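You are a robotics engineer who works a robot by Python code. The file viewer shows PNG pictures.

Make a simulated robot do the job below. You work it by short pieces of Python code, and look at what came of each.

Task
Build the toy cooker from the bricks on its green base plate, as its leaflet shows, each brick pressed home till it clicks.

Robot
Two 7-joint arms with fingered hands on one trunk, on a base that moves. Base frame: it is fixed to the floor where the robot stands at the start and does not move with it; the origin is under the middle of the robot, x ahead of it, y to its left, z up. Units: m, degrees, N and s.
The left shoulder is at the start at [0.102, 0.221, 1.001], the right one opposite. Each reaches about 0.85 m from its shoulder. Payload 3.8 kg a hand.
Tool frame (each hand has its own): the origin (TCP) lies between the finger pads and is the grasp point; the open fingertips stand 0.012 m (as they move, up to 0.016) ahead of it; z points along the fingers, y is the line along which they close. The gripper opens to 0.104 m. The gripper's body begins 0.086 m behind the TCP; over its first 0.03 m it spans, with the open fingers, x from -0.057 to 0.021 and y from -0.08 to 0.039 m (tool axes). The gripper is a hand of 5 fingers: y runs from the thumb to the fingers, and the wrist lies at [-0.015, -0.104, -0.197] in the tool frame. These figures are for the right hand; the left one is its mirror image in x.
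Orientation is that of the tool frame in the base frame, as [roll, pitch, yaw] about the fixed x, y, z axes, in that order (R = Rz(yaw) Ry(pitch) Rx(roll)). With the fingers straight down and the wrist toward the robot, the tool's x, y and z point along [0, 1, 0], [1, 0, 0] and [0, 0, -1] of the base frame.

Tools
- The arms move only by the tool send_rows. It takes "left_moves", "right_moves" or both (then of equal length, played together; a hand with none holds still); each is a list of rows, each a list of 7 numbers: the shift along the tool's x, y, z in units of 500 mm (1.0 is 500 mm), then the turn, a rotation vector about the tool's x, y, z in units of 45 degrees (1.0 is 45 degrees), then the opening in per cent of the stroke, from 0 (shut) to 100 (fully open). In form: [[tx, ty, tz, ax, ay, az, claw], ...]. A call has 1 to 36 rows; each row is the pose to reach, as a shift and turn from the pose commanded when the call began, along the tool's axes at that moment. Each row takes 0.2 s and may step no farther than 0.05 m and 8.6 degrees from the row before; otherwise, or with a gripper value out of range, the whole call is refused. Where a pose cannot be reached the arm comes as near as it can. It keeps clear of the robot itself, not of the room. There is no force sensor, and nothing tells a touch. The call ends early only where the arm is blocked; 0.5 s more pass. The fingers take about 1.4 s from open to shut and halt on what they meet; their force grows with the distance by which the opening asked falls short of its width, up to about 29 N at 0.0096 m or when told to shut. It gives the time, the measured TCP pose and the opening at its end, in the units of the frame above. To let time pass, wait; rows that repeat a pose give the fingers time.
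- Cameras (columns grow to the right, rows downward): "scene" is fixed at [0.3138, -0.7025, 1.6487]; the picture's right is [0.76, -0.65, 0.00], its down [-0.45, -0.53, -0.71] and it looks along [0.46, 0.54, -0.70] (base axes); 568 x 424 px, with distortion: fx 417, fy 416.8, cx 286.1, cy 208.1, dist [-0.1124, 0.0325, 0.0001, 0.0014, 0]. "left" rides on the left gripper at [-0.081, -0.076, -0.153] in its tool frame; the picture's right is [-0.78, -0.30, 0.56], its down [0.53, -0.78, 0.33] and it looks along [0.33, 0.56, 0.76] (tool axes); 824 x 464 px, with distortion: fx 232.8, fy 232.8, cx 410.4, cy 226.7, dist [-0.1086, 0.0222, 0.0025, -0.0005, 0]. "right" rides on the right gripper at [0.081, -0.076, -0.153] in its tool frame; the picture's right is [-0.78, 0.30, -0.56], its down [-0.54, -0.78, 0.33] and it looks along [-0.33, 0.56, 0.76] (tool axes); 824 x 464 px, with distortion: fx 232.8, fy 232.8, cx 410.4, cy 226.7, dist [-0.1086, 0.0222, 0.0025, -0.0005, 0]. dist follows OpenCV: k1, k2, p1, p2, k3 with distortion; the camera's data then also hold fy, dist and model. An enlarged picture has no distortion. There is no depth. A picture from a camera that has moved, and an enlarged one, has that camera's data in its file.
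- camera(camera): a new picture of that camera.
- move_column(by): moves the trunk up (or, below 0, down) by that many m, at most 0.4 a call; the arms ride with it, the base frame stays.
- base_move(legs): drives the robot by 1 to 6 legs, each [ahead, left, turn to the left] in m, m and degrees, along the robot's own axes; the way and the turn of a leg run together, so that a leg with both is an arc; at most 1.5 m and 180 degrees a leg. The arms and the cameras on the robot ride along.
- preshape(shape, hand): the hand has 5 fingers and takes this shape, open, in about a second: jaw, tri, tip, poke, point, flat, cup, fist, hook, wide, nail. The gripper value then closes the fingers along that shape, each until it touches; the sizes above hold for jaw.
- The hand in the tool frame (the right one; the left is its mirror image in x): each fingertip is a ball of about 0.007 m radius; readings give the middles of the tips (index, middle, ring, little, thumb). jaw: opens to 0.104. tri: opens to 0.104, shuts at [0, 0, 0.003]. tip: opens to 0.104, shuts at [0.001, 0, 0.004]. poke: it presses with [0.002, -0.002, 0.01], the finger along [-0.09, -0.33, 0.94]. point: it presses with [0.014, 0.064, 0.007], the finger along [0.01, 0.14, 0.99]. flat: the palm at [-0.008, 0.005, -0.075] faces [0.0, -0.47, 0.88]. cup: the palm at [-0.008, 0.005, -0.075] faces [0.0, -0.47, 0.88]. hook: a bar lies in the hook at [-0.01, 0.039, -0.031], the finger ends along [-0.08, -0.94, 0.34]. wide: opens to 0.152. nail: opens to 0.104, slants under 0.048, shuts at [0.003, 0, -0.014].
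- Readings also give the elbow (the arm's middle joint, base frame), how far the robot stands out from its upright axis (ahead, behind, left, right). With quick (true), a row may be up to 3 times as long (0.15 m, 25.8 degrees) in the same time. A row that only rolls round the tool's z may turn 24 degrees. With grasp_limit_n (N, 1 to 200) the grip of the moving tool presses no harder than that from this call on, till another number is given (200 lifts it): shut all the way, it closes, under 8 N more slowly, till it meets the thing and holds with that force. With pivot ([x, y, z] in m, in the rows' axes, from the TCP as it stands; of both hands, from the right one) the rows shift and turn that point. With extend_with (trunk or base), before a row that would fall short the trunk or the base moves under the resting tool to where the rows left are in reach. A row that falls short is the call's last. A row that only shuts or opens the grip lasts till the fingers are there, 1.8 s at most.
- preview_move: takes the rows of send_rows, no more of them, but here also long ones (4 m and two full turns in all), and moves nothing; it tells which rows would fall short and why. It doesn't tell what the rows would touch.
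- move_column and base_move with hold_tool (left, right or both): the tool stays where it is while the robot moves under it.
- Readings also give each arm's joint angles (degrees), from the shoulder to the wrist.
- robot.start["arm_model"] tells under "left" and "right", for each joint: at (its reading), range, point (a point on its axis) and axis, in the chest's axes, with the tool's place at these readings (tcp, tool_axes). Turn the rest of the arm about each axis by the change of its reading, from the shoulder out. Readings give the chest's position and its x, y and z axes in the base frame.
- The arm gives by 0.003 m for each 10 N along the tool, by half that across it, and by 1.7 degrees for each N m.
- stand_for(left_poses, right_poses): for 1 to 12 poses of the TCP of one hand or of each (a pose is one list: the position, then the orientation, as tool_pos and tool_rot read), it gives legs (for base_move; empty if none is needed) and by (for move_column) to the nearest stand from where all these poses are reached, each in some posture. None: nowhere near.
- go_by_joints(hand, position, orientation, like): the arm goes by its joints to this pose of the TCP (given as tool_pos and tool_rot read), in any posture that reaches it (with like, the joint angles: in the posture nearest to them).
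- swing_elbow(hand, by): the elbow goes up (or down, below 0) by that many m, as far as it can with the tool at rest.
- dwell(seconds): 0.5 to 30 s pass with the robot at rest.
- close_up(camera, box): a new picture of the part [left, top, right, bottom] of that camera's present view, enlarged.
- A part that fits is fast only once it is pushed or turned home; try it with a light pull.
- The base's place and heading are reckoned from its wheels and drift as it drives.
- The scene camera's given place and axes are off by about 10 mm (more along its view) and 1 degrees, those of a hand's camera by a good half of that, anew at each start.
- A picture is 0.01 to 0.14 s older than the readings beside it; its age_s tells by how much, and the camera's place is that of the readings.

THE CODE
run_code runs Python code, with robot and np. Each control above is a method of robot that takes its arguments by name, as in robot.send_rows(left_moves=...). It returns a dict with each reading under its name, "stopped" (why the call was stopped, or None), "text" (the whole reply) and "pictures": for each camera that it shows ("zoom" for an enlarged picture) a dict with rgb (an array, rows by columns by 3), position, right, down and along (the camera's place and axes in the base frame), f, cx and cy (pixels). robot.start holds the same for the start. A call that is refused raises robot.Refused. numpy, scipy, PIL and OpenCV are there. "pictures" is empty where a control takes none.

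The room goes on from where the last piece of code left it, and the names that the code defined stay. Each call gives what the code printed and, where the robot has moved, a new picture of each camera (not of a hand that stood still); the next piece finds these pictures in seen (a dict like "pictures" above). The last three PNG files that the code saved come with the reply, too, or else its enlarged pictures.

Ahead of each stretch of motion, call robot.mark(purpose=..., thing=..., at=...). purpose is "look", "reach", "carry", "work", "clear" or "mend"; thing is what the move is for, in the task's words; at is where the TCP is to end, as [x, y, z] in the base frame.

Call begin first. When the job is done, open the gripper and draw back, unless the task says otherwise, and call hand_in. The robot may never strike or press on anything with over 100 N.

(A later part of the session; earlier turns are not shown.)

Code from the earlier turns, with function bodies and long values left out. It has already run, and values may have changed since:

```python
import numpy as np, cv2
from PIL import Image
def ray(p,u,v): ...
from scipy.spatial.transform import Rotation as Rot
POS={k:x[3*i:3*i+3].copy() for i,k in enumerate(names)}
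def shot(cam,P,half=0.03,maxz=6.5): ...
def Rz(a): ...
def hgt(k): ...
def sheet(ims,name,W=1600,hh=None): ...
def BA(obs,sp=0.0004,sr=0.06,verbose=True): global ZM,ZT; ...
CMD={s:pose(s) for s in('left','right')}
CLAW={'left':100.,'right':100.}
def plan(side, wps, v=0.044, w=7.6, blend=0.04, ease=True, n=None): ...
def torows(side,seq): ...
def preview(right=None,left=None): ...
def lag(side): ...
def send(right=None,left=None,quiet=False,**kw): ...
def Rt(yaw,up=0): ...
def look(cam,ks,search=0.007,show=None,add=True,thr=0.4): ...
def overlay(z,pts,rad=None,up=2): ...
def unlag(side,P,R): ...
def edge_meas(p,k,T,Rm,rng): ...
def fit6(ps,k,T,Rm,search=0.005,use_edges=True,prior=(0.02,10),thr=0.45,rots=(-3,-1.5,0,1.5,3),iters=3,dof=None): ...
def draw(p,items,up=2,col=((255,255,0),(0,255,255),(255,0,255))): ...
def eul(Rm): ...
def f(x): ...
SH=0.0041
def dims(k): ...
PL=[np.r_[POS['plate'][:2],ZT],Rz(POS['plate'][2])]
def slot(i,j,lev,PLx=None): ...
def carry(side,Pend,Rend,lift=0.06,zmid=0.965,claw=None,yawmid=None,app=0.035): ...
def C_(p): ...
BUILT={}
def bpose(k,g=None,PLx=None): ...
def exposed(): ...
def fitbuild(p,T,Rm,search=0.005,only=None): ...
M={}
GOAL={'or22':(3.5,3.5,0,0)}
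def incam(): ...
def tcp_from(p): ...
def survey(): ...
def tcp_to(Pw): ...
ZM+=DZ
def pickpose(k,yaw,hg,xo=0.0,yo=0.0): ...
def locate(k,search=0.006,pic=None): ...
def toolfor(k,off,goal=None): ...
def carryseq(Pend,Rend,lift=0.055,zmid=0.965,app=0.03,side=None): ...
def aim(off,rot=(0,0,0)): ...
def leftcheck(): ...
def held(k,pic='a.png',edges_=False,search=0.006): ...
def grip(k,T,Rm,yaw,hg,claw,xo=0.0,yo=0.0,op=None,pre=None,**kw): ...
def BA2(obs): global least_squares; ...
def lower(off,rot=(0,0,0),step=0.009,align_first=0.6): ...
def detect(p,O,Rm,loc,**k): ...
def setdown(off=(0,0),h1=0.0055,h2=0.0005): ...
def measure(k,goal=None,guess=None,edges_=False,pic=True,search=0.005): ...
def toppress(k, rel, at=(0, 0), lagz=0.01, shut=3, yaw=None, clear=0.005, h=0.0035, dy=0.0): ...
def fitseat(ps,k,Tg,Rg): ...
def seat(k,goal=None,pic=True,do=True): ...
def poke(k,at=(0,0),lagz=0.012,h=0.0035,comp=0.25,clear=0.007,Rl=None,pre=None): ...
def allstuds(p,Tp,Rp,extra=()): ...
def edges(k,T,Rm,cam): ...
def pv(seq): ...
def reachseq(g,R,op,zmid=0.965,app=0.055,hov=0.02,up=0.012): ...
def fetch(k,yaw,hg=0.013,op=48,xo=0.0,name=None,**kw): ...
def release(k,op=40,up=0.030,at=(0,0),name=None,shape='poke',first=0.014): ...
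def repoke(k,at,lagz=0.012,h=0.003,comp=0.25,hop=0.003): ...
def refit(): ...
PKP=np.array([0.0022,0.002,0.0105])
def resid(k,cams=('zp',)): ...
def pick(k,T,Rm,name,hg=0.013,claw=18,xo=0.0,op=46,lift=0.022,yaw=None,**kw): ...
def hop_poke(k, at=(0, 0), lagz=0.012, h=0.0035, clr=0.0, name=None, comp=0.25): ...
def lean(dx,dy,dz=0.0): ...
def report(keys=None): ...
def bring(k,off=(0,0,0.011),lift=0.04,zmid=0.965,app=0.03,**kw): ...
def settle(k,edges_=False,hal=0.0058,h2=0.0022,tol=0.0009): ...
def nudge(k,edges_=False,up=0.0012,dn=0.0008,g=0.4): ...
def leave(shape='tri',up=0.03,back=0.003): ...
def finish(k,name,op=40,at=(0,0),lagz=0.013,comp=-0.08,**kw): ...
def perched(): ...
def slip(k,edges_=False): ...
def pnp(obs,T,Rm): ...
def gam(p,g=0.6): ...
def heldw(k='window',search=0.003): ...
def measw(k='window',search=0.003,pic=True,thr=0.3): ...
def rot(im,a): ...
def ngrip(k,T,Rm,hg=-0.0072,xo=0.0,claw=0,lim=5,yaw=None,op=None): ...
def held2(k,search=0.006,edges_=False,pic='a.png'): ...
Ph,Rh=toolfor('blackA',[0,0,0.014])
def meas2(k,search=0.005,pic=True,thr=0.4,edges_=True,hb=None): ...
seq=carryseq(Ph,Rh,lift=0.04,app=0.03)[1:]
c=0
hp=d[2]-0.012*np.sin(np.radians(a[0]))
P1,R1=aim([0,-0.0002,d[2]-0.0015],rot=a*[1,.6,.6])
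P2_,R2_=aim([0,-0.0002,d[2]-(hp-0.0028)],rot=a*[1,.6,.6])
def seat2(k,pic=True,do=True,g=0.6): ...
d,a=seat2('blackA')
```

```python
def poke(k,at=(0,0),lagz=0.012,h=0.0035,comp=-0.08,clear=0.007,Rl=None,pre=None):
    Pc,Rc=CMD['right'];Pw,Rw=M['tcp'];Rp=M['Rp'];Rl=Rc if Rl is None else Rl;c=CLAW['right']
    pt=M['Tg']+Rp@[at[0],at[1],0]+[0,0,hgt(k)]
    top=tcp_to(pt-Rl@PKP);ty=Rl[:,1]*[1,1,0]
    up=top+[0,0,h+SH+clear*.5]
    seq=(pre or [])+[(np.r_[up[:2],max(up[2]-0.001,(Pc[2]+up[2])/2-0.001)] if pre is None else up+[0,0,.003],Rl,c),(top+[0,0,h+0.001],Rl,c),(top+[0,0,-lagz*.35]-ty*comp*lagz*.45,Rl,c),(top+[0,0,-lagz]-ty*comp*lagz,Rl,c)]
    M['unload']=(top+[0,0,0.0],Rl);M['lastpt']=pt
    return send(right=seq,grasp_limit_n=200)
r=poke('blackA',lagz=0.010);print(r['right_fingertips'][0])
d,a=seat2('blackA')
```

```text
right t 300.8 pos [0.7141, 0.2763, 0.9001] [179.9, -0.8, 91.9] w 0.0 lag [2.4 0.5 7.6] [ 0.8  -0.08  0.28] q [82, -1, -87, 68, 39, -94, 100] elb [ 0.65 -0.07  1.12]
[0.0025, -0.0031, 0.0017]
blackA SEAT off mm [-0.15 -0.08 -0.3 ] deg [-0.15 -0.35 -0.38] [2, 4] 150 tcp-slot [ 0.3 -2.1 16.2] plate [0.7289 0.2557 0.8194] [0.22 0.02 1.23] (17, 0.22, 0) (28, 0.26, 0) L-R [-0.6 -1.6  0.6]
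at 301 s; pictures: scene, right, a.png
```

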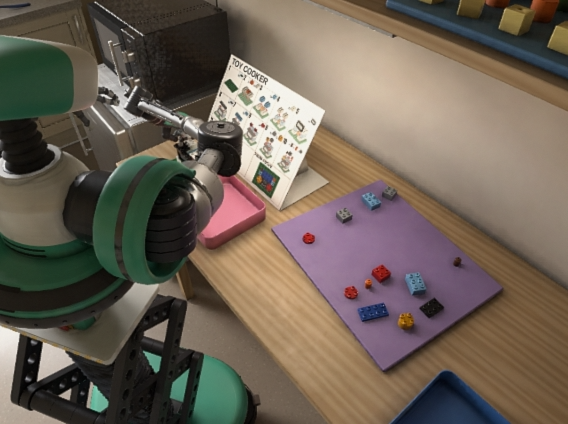

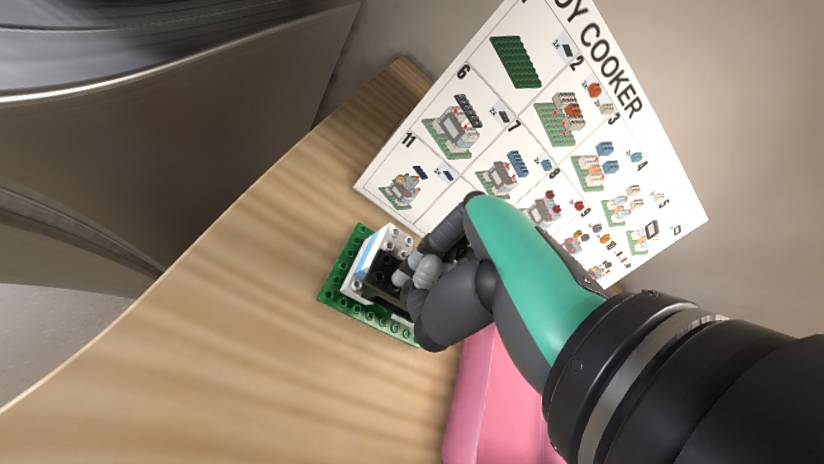

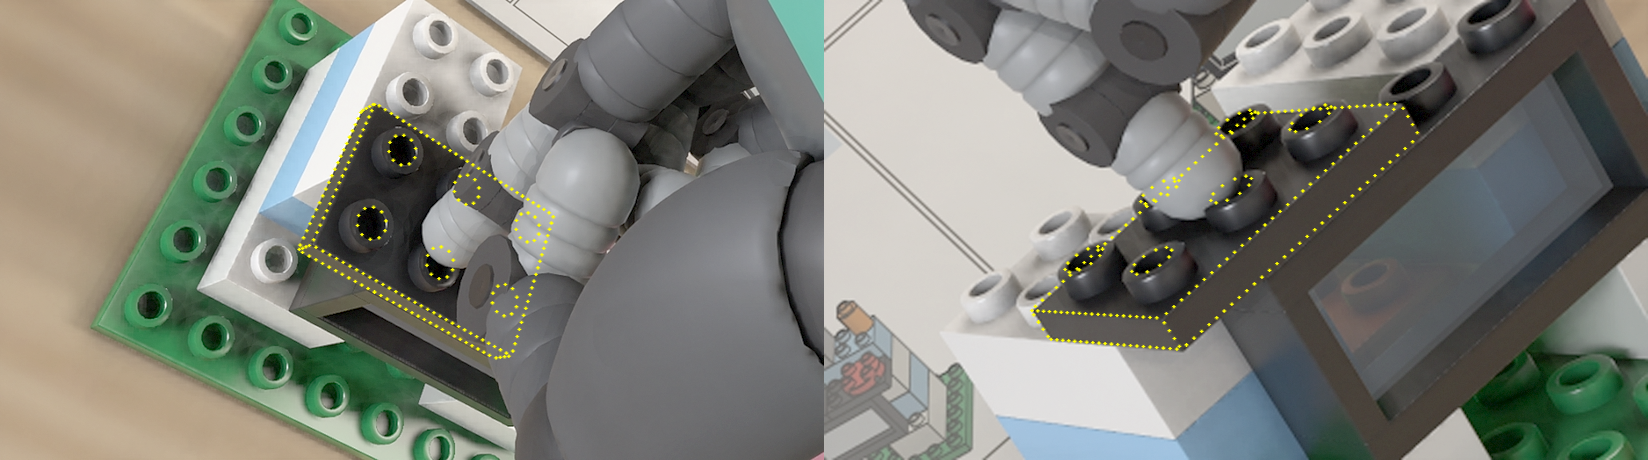

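```python
leave(shape='nail')
d,a=seat2('blackA')
BUILT['blackA']=GOAL['blackA'];report(['blackA','window'])
print(POS['blackB'],POS['blueD'])
for yw in(172,-8):
    g,R=pickpose('blackB',yw,-0.007,xo=0.012)
    seq=reachseq(g,R,40,hov=0.035,app=0.07);print(yw,len(seq),preview(right=seq+[(g,R,40)]))
```

```text
blackA SEAT off mm [ 0.01 -0.06 -0.18] deg [-0.26 -0.34 -0.23] [4, 6] 167 tcp-slot [-4.5 -1.4 47.5] plate [0.7282 0.2535 0.8194] [ 0.25 -0.03  1.53] (21, 0.16, 0) (27, 0.3, 0) L-R [-1.7  0.6  1.2]
plate [0.7283 0.2534 0.8194] [ 0.17 -0.09  1.54] (26, 0.19, 0) (32, 0.27, 0) L-R [-1.4  0.6  1.1]
zp window [[-0.2, -0.1]]
zp blackA [[0.0, 0.1], [0.0, -0.0], [-0.2, -0.3], [-0.1, -0.1], [-0.1, -0.0]]
zl window [[0.0, -0.0], [0.1, 0.1]]
zl blackA [[0.1, 0.1], [0.3, 0.1], [0.2, -0.0], [-0.0, -0.1], [-0.0, -0.1], [-0.1, -0.1]]
[ 0.8732276  -0.53970697 -7.89958541] [  0.89246679  -0.47584062 239.09489946]
172 22 every row is in reach
right fingertips at the last pose, as now bent (base frame): [[0.871, -0.481, 0.821], [0.871, -0.543, 0.871], [0.887, -0.549, 0.879], [0.898, -0.551, 0.885], [0.855, -0.597, 0.822]]
-8 24 every row is in reach
right fingertips at the last pose, as now bent (base frame): [[0.879, -0.599, 0.821], [0.878, -0.536, 0.871], [0.863, -0.531, 0.879], [0.851, -0.528, 0.885], [0.895, -0.483, 0.822]]
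at 303 s; pictures: scene, right, a.png
```

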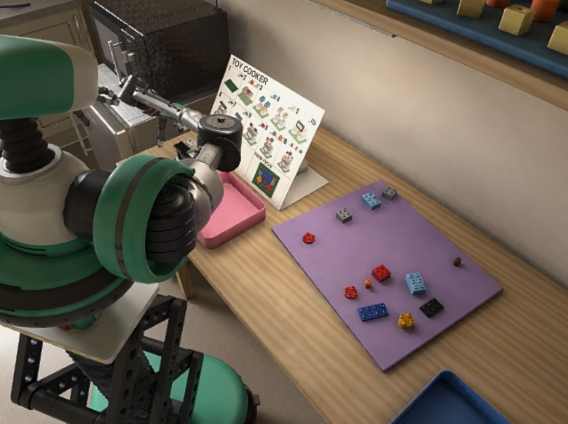

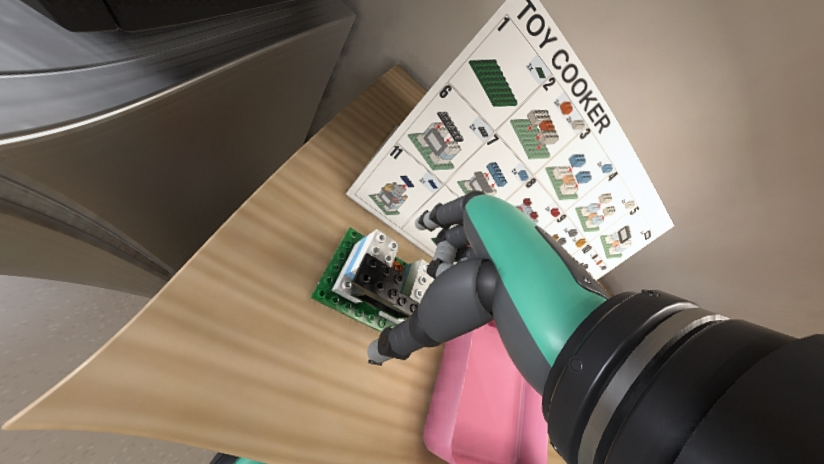

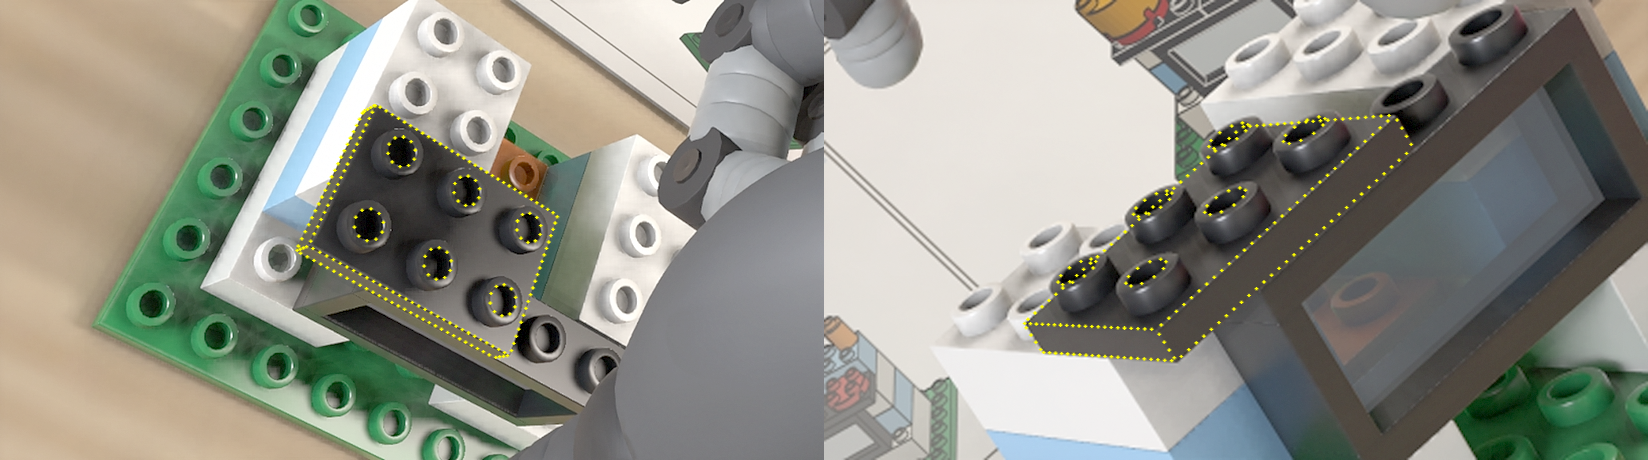

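```python
g,R=pickpose('blackB',172,-0.007,xo=0.012,yo=-0.002)
robot.mark(purpose='reach',thing='black 2x3 plate',at=g.tolist())
seq=reachseq(g,R,39,hov=0.034,app=0.07);pv(seq)
r=send(right=seq);print(r['right_fingertips'],r['right_width'])
leftcheck()
T,Rm=locate('blackB',pic='a.png')
zb=gam(shot('right',T+[0,0.02,0.02],0.05));Image.fromarray(draw(zb,[('blackB',T,Rm),('blueD',np.r_[POS['blueD'][:2],ZM],Rz(POS['blueD'][2]))],2)).save('a.png')
```

```text
right t 307.7 pos [0.8612, -0.5403, 0.8584] [-180.0, -0.1, 171.9] w 0.0397 lag [ 0.1 -0.3 -0.5] [ 0.01  0.1  -0.1 ] q [96, 97, -122, 46, 150, -80, -114] elb [ 0.59 -0.5   1.17]
[[0.0009, 0.0274, -0.0131], [-0.0089, -0.0036, -0.0468], [-0.0245, -0.0071, -0.0553], [-0.0355, -0.0088, -0.0618], [0.001, -0.0278, -0.0148]] 0.0397
plate by left cam [0.7269 0.254  0.8206] [ 0.   -0.02  1.46] (35, 0.24, 0)
blackB at [ 0.8725 -0.5404  0.8313] [-0.24 -0.14 -7.93] vs [ 0.8732 -0.5397 -7.8996] [6] 0.13 tcp-cmd [ 1.7 -0.7 -1.7]
at 308 s; pictures: scene, right, a.png
```

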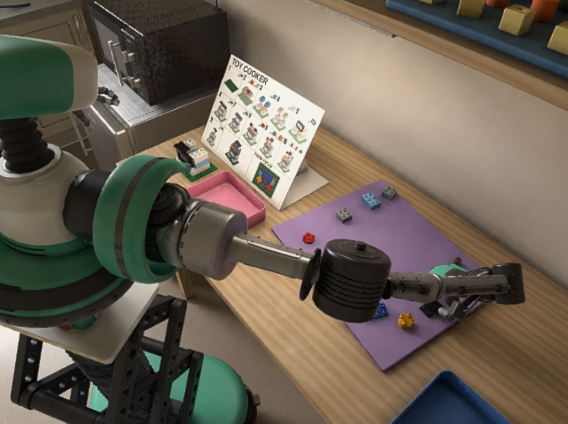

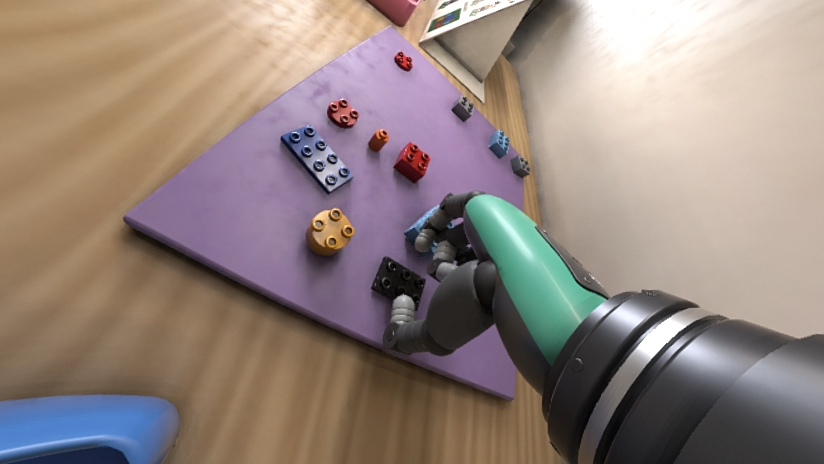

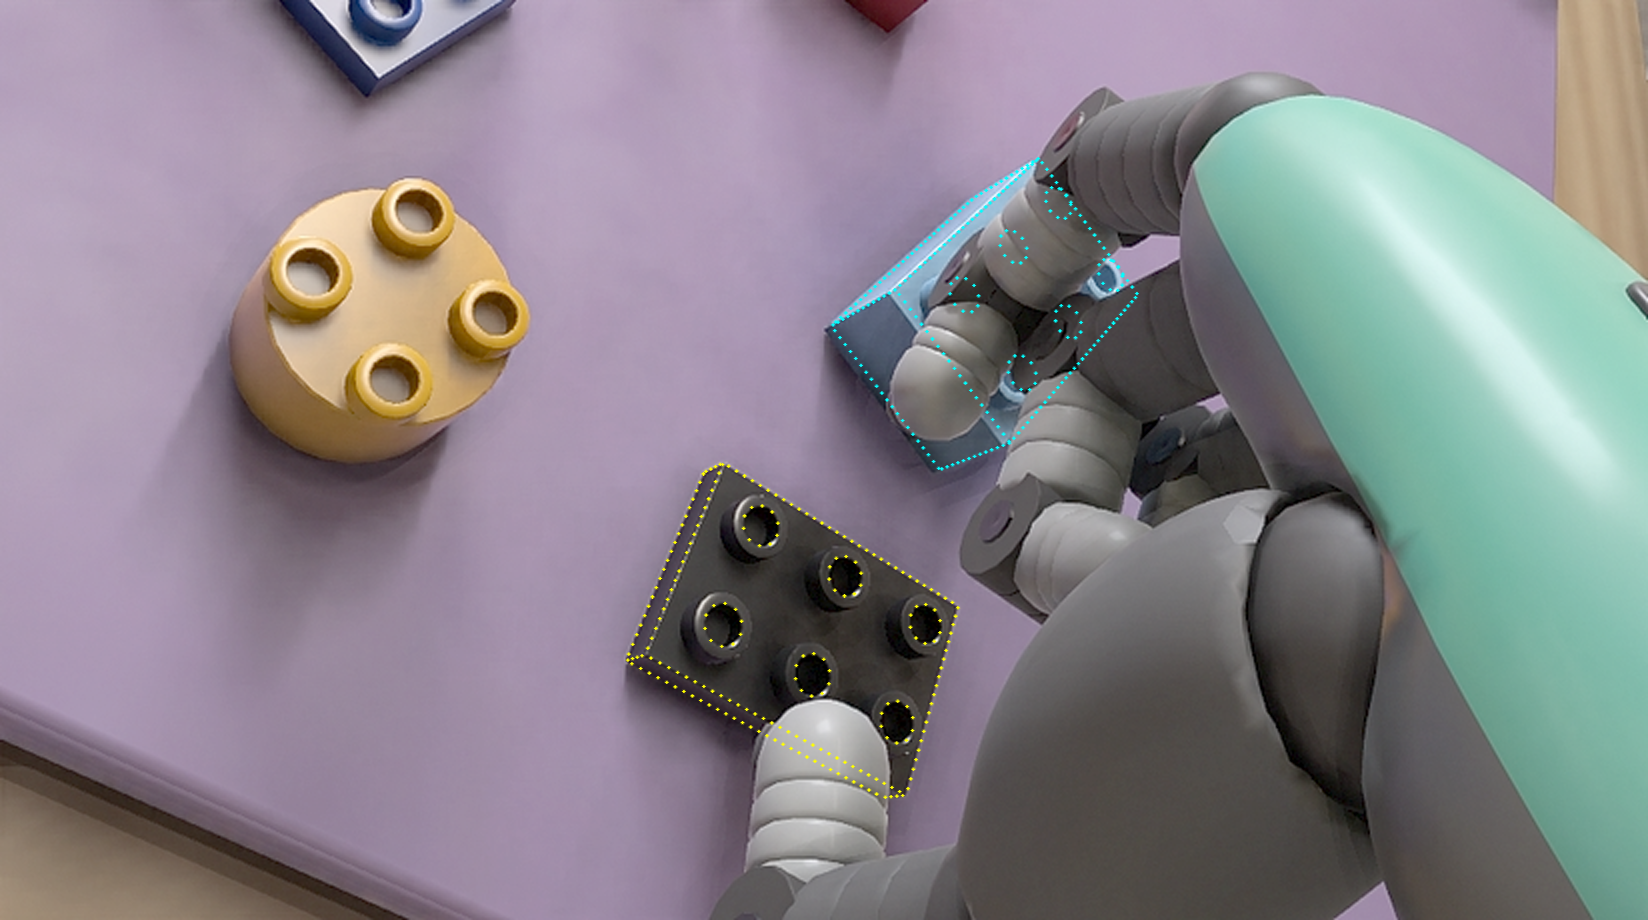

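```python
P,R=M['tcp'];q=C_(zb)
def ontool(u,v,x):
    o,dr=ray(q,(u+.5)/2-.5,(v+.5)/2-.5);o=R.T@(o-P);dr=R.T@dr;return np.round((o+dr*(x-o[0])/dr[0])*1e3,1)
print('tip',ontool(938,395,0.001),'DIP',ontool(957,272,0.009),'PIP',ontool(1068,128,0.0095),'thumbtip',ontool(822,760,0.001))
Tb=np.r_[POS['blueD'][:2],ZM];Rb=Rz(POS['blueD'][2])
gw=T+Rt(172)[:,0]*0.011
for sx in(-1,1):
    for sy in(-1,1): print(np.round(Rt(172).T@(Tb+Rb@[sx*.024,sy*.016,0]-gw)*1e3,1))
```

```text
tip [  1.   26.8 -13.6] DIP [  9.   39.7 -22.2] PIP [  9.5  56.8 -40.1] thumbtip [  1.  -26.  -13.6]
[-16.4  95.1  -0.6]
[-45.8  82.6  -0.6]
[ 2.3 50.8 -0.6]
[-27.1  38.4  -0.6]
at 308 s; pictures: none, as the robot has not moved
```

```python
GOAL['blackB']=(5,1.5,3,-90)
Ts=T-Rt(172)[:,1]*0.0018
T1_,Rm1=ngrip('blackB',Ts,Rm,hg=-0.0075,xo=0.012,op=37.5)
P0,R0_=CMD['right']
robot.mark(purpose='carry',thing='black 2x3 plate',at=(slot(4.3,1.5,3)).tolist())
r=send(right=[(P0+[0,0,0.008],R0_,0),(P0+[0,0,0.016],R0_,0),(P0+[0,0,0.024],R0_,0)]);print(r['right_fingertips'])
T,Rm,info=held2('blackB')
```

```text
right t 309.6 pos [0.8608, -0.5399, 0.8248] [180.0, 0.0, 172.2] w 0.0293 lag [ 1.1  0.  -0.7] [-0.13  0.06  0.07] q [92, 91, -134, 41, 165, -78, -122] elb [ 0.61 -0.49  1.17]
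[[0.0038, 0.0193, -0.0149], [-0.0093, -0.0042, -0.0488], [-0.0249, -0.0072, -0.0569], [-0.0365, -0.0075, -0.0628], [0.0021, -0.0228, -0.0162]]
blackB gripped [ 0.8717 -0.5438  0.832 ] [-0.21 -0.06 -5.86] inhand [-10.6  -0.6  -7.5] [3] 0.0
right t 310.6 pos [0.8635, -0.5396, 0.8477] [180.0, 0.0, 172.2] w 0.0265 lag [ 3.8  0.3 -1.8] [-0.13  0.06  0.07] q [101, 96, -128, 45, 151, -80, -116] elb [ 0.59 -0.51  1.16]
[[0.0015, 0.0204, -0.0142], [-0.0095, -0.0033, -0.057], [-0.0244, -0.0058, -0.0645], [-0.0375, -0.006, -0.0688], [0.002, -0.022, -0.0158]]
blackB held [ 0.8738 -0.5424  0.8563] [-0.03 -4.9  -7.63] inhand [-10.5  -0.2  -7.2] [3] 0.0
at 311 s; pictures: scene, right, b.png, a.png
```

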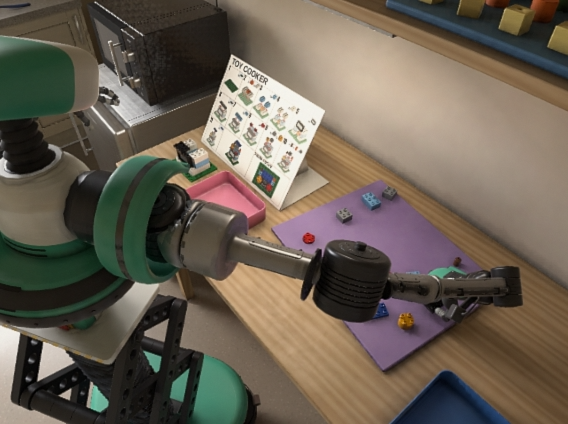

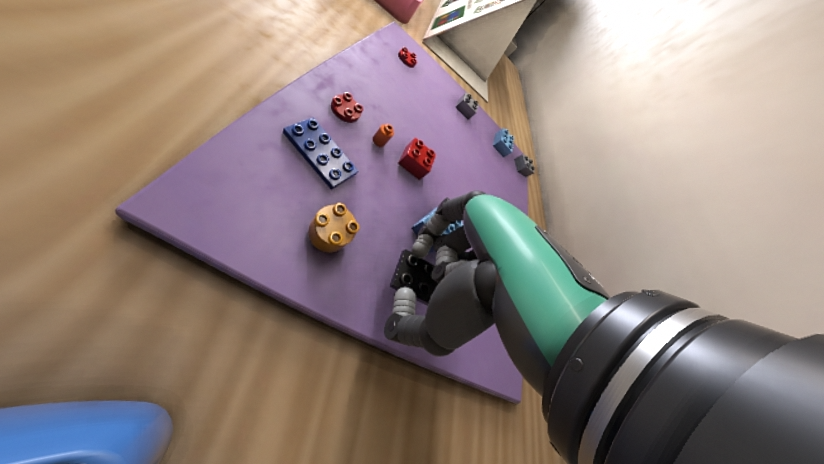

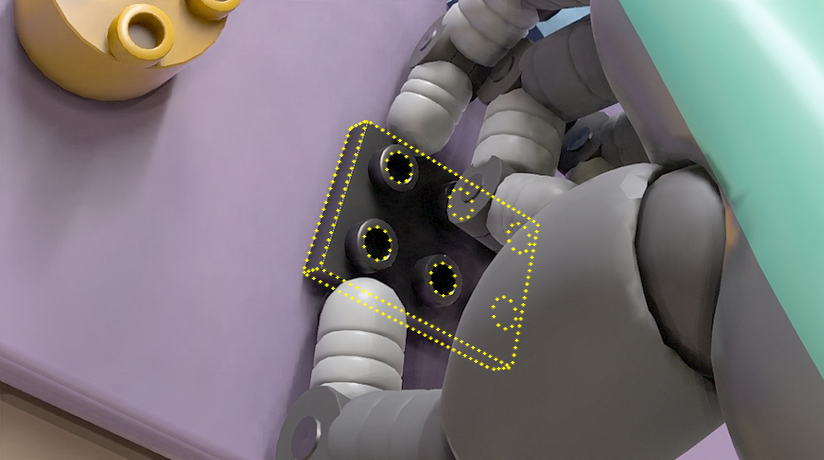

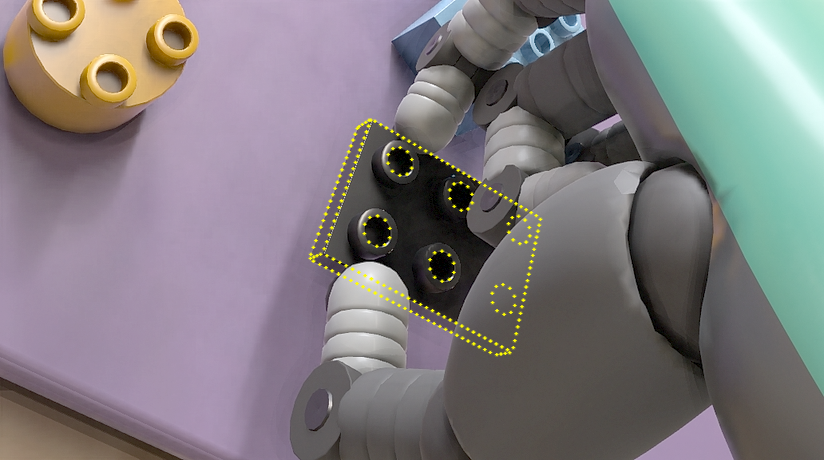

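```python
T,Rm,info=held2('blackB',search=0.001,edges_=True,pic='b.png');print(info)
inh=M['inh']
Ph,Rh=toolfor('blackB',[0,-0.002,0.018]);print(Ph,eul(Rh))
if abs(eul(Rh)[1])>0.5 and eul(Rm)[1]<0:   # doubtful upward tilt: keep the hand level
    Rh=Rt(eul(Rh)[2]);Ph=bpose('blackB',GOAL['blackB'])[0]+PL[1]@[0,-0.002,0.018]-Rh@inh[0]
seq=carryseq(Ph,Rh,lift=0.04,app=0.028)[1:];print(len(seq));pv(seq);send(right=seq)
d,a=meas2('blackB')
```

```text
blackB held [ 0.8742 -0.5418  0.8552] [ 0.76 -2.26 -7.02] inhand [-10.8   0.3  -6.1] [3] 1.22
{'ns': [3], 'rs': 1.22, 'ne': 80, 'sd': [0.18, 0.13, 0.28, 0.32, 0.44, 0.2]}
[0.71239504 0.23798432 0.8959578 ] [-179.22   -2.09   90.74]
22
right t 315.3 pos [0.7136, 0.2387, 0.8943] [-179.7, -0.1, 90.9] w 0.0249 lag [ 1.1  0.9 -1.3] [0.1  0.3  0.16] q [84, 7, -92, 79, 44, -95, 106] elb [ 0.68 -0.1   1.12]
blackB off mm [ 0.91 -4.23 14.17] deg [-7.88 -0.64  1.34] (right only [ 1.1 -4.4 14.1] ) inhand [-11.9   1.   -3.6] [4, 2] 0.64 123 | plate [0.7276 0.2552 0.8198] [ 0.21 -0.13  1.62] (24, 0.2, 0) (27, 0.34, 0) L-R [-0.9 -1.   0.7]
at 315 s; pictures: scene, right, b.png, a.png
```

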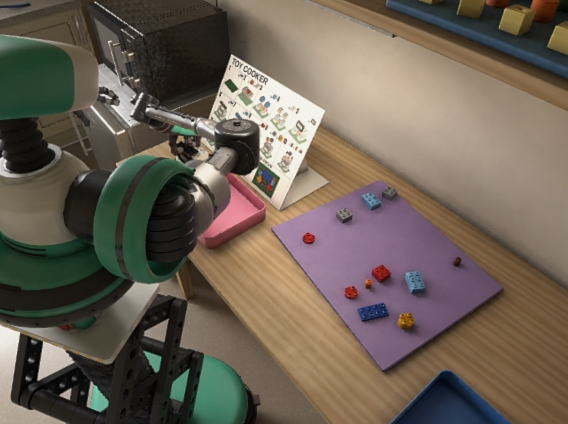

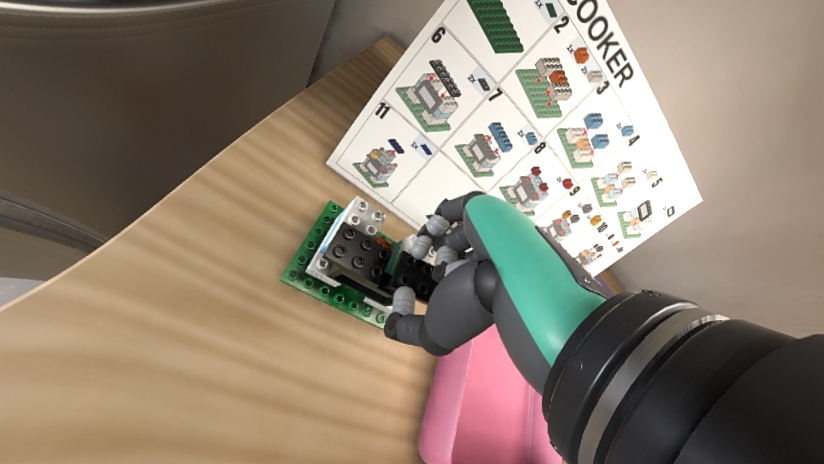

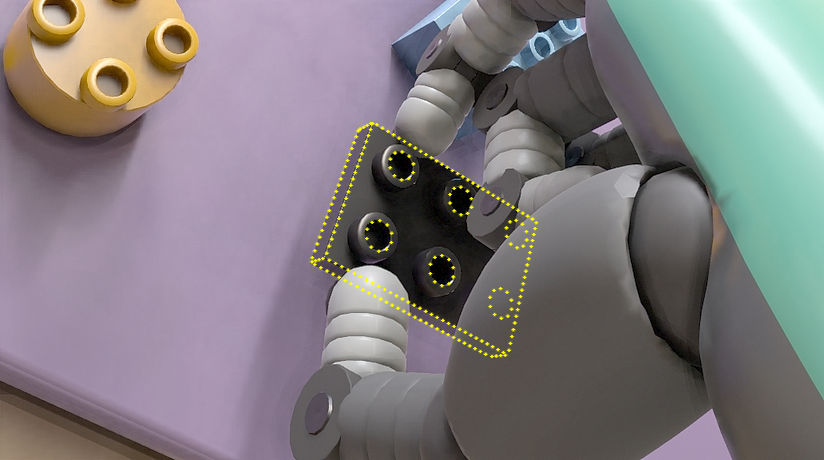

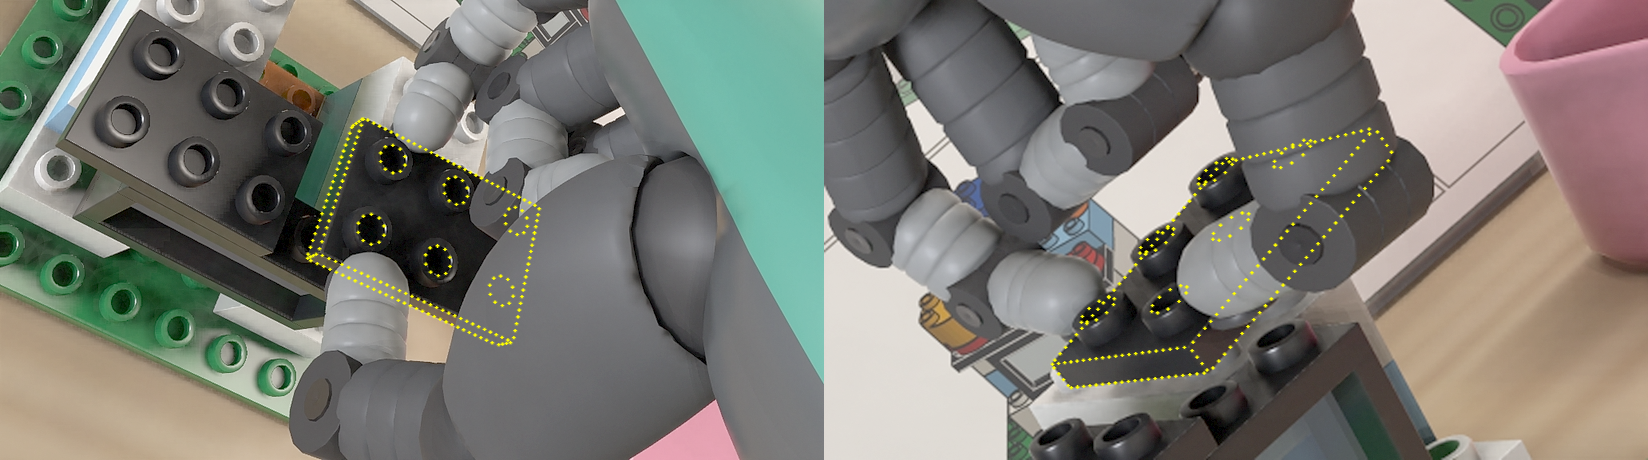

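```python
lower([0,-0.0009,0.0068],rot=(-1.0,0,0),step=0.012)
d,a=meas2('blackB')
```

```text
right t 316.1 pos [0.7133, 0.2421, 0.889] [-179.0, -6.9, 89.6] w 0.0249 lag [ 1.6  0.6 -0.7] [0.04 0.18 0.26] q [82, 10, -91, 84, 41, -92, 111] elb [ 0.68 -0.12  1.11]
blackB off mm [-0.11  0.41  7.57] deg [-1.35  0.3  -0.11] (right only [-0.3  0.7  8.2] ) inhand [-11.9   0.9  -3.7] [4, 2] 0.26 86 | plate [0.7278 0.2541 0.8192] [ 0.17 -0.16  1.52] (22, 0.23, 0) (24, 0.27, 0) L-R [-1.   0.   1.3]
at 316 s; pictures: scene, right, a.png
```

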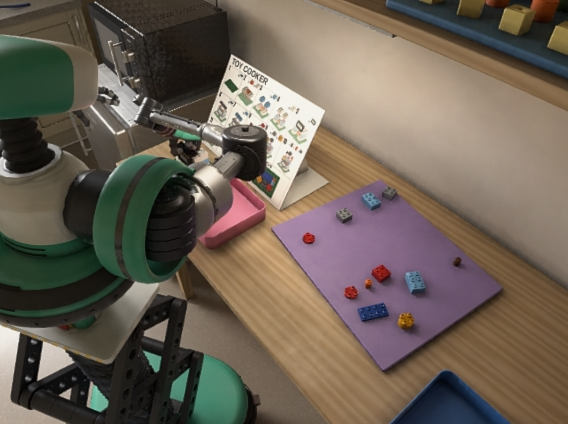

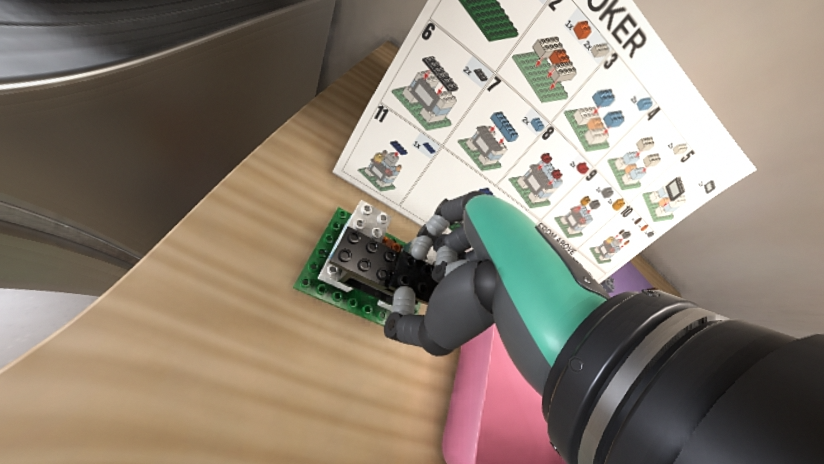

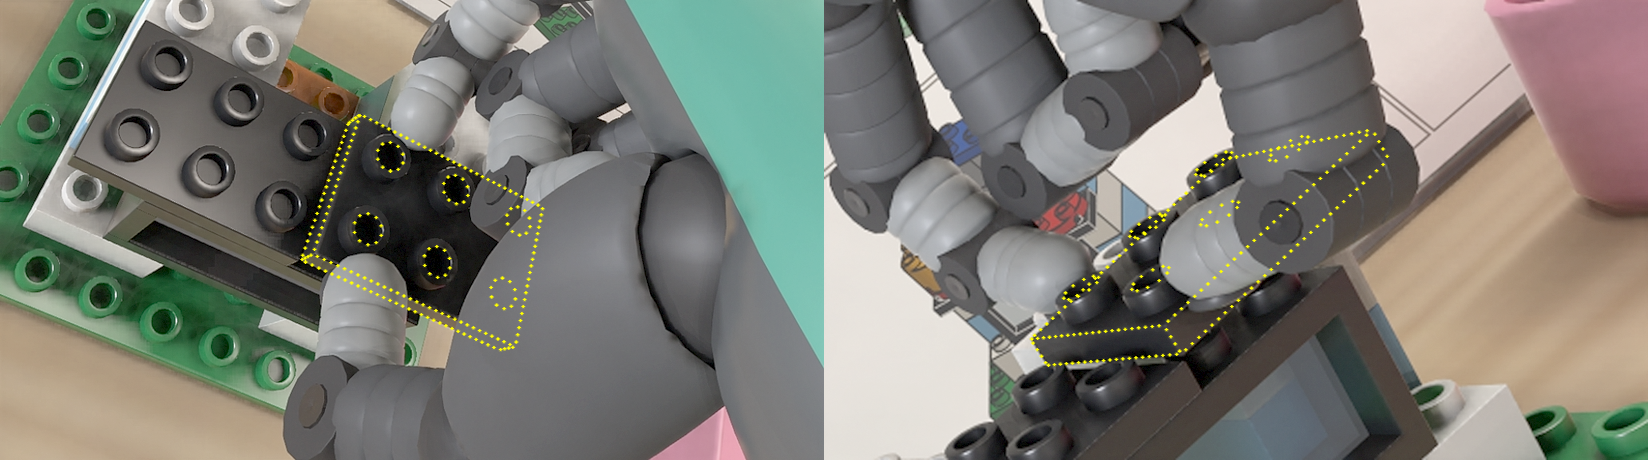

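```python
a=M['a'];c=0
P1,R1=aim([0,-0.0006,0.007],rot=a*[.7,.6,.6]);Pm,_=aim([0,-0.0005,0.005],rot=a*[.7,.6,.6]);P2_,R2_=aim([0,-0.0003,0.0022],rot=a*[.7,.6,.6])
send(right=[(P1,R1,c),(Pm,R1,c),(P2_,R2_,c)]);d,a=meas2('blackB')
```

```text
right t 317.0 pos [0.7131, 0.2412, 0.886] [-179.5, -7.4, 89.6] w 0.0246 lag [1.2 0.4 1.6] [ 0.12 -0.22  0.15] q [82, 10, -91, 84, 40, -91, 112] elb [ 0.68 -0.12  1.12]
blackB off mm [ 0.53 -0.72  4.01] deg [-0.22  0.74  0.2 ] (right only [ 0.5 -0.7  4.3] ) inhand [-11.9   0.9  -4.1] [4, 2] 0.31 64 | plate [0.7287 0.2548 0.8194] [ 0.28 -0.12  1.46] (23, 0.18, 0) (26, 0.21, 0) L-R [-1.9 -0.9  1.2]
at 317 s; pictures: scene, right, a.png
```

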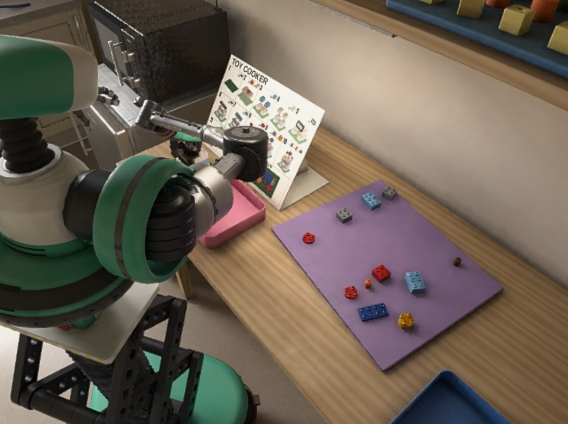

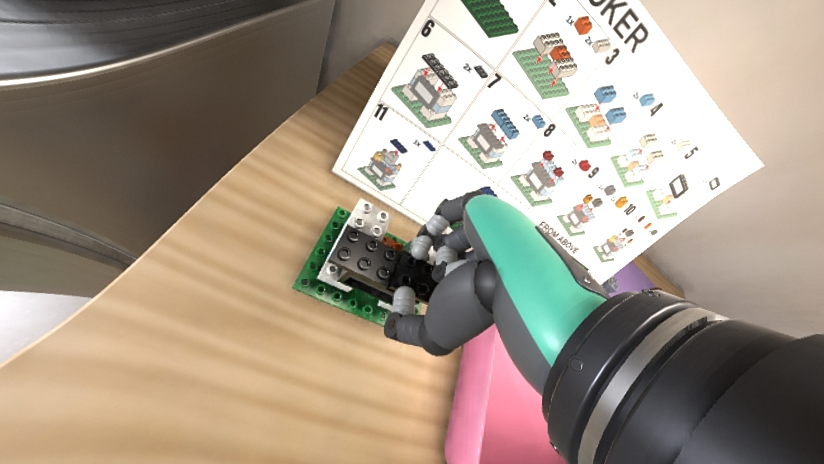

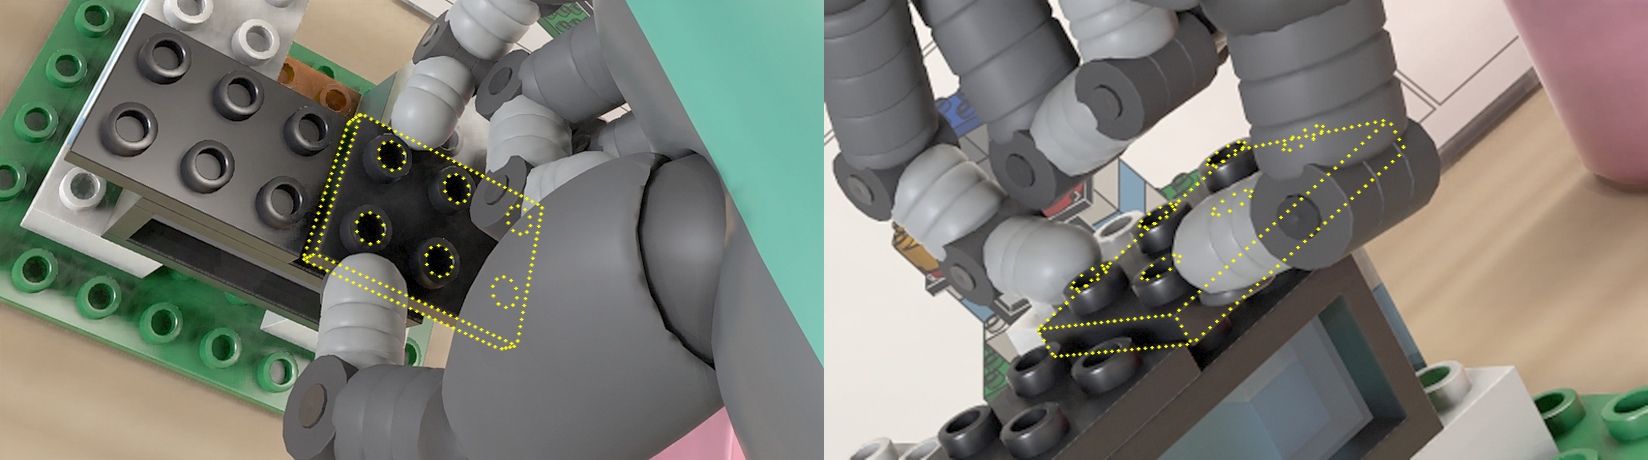

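```python
a=M['a'];h=M['d'][2]
P1,R1=aim([0,0,h+0.0012],rot=a*.6);P2_,R2_=aim([0,0,h-0.0006],rot=a*.6)
send(right=[(P1,R1,0),(P2_,R2_,0)]);d,a=meas2('blackB')
```

```text
right t 317.6 pos [0.7129, 0.2416, 0.8836] [-179.4, -7.3, 89.7] w 0.0245 lag [ 1.5  0.1 -0.2] [-0.07  0.18  0.35] q [82, 10, -91, 84, 40, -91, 112] elb [ 0.68 -0.11  1.11]
blackB off mm [ 0.11 -0.18  3.12] deg [-1.72 -0.02 -0.01] (right only [-0.2  0.1  3.7] ) inhand [-12.1   1.1  -4.2] [4, 3] 0.74 68 | plate [0.7281 0.2536 0.8188] [ 0.16 -0.18  1.69] (22, 0.19, 0) (26, 0.29, 1) L-R [-1.   0.   1.6]
at 318 s; pictures: scene, a.png
```

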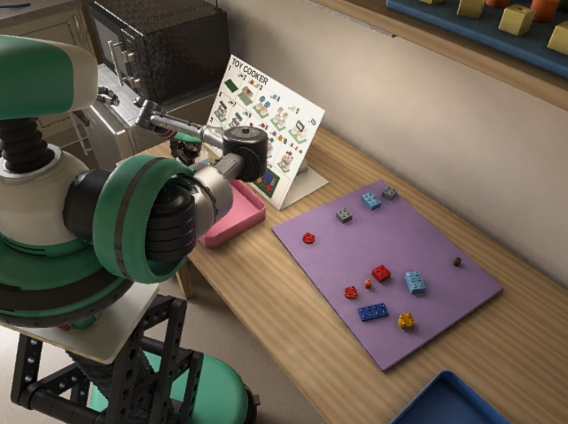

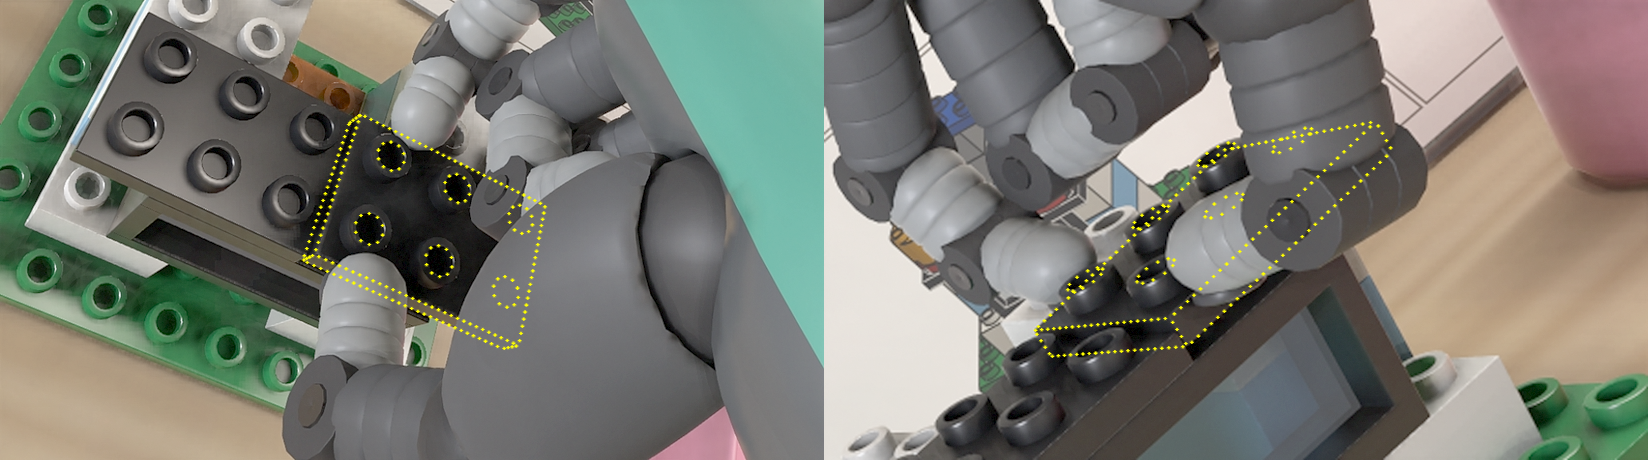

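```python
def finish2(k,name,op=42,at=(0,0),lagz=0.010,comp=-0.08,**kw):
    release(k,op=op,at=at,name=name,**kw)
    d,a=seat2(k,pic=False)
    if not(np.linalg.norm(d[:2])<0.0008 and d[2]<0.0040): seat2(k,do=False);raise RuntimeError('not perched')
    r=poke(k,at=at,lagz=lagz,comp=comp);print(r['right_fingertips'][0])
    return seat2(k)
d,a=finish2('blackB','black 2x3 plate',up=0.035)
```

```text
right t 319.7 pos [0.7106, 0.2255, 0.9178] [179.9, -0.2, 89.6] w 0.0432 lag [ 0.4 -1.5 -1. ] [ 0.2  -0.1   0.22] q [85, 9, -89, 84, 44, -100, 107] elb [ 0.69 -0.11  1.13]
blackB SEAT off mm [-0.13 -0.21  5.24] deg [-4.63  7.04 -0.87] [1, 3] 51 tcp-slot [ 1.9  0.2 34.3] plate [0.7247 0.252  0.8188] [ 0.14 -0.05  1.16] (15, 0.21, 0) (15, 0.21, 0) L-R [-2.3 -0.6  1.9]
blackB SEAT off mm [-0.42 -0.12  5.32] deg [-5.62  7.29 -2.32] [1, 2] 61 tcp-slot [ 1.9  0.2 34.3] 
Traceback (most recent call last):
  File "code149", line 7, in <module>
    d,a=finish2('blackB','black 2x3 plate',up=0.035)
        ~~~~~~~^^^^^^^^^^^^^^^^^^^^^^^^^^^^^^^^^^^^^
  File "code149", line 4, in finish2
    if not(np.linalg.norm(d[:2])<0.0008 and d[2]<0.0040): seat2(k,do=False);raise RuntimeError('not perched')
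                                                                            ^^^^^^^^^^^^^^^^^^^^^^^^^^^^^^^^^
RuntimeError: not perched
at 321 s; pictures: scene, right, a.png
```

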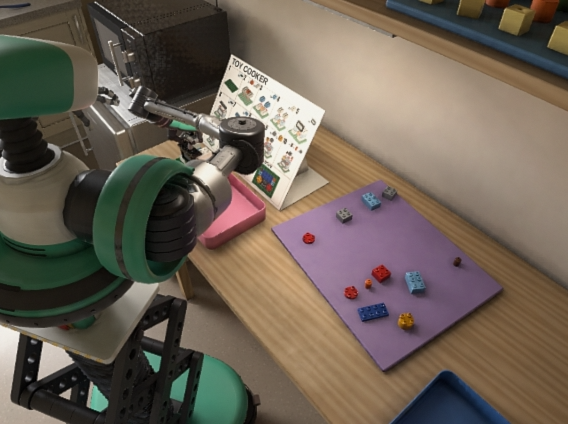

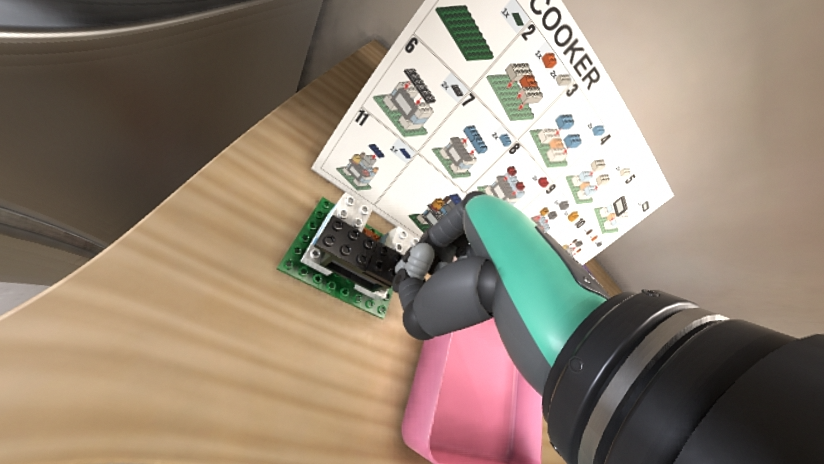

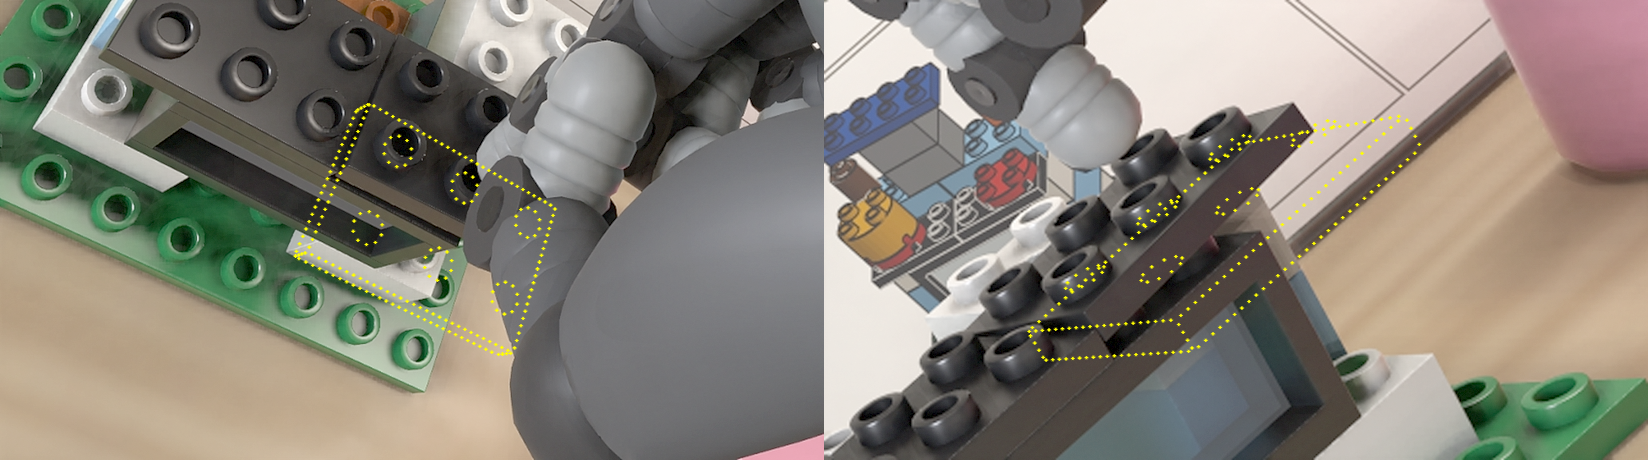

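```python
refit();d,a=seat2('blackB')
P,R=M['tcp'];M['inh']=(R.T@(M['T']-P),R.T@M['Rm']);d,a=meas2('blackB',search=0.002,pic=False)
sheet([draw(M['zb'],[('blackB',M['T'],M['Rm'])],1),draw(M['zl2'],[('blackB',M['T'],M['Rm'])],1)],'b.png',W=1700)
```

```text
[(27, 1, 0), (15, 1, 1), (14, 0, 0), (14, 1, -1)]
blackB SEAT off mm [ 0.17 -0.13  3.13] deg [-3.96  4.55 -0.  ] [3, 5] 121 tcp-slot [-14.    0.2  34.3] plate [0.7407 0.2523 0.8188] [ 0.15 -0.06  1.13] (28, 0.27, 0) (28, 0.34, 0) L-R [-2.  -0.8  1.7]
blackB off mm [ 0.15 -0.08  3.17] deg [-3.78  4.61  0.04] (right only [0.1 0.  3.5] ) inhand [ 0.1 14.4 31.1] [3, 5] 0.84 110 | plate [0.7407 0.2523 0.8188] [ 0.16 -0.03  1.13] (28, 0.26, 0) (28, 0.4, 0) L-R [-2.  -0.7  1.8]
at 321 s; pictures: a.png, b.png
```

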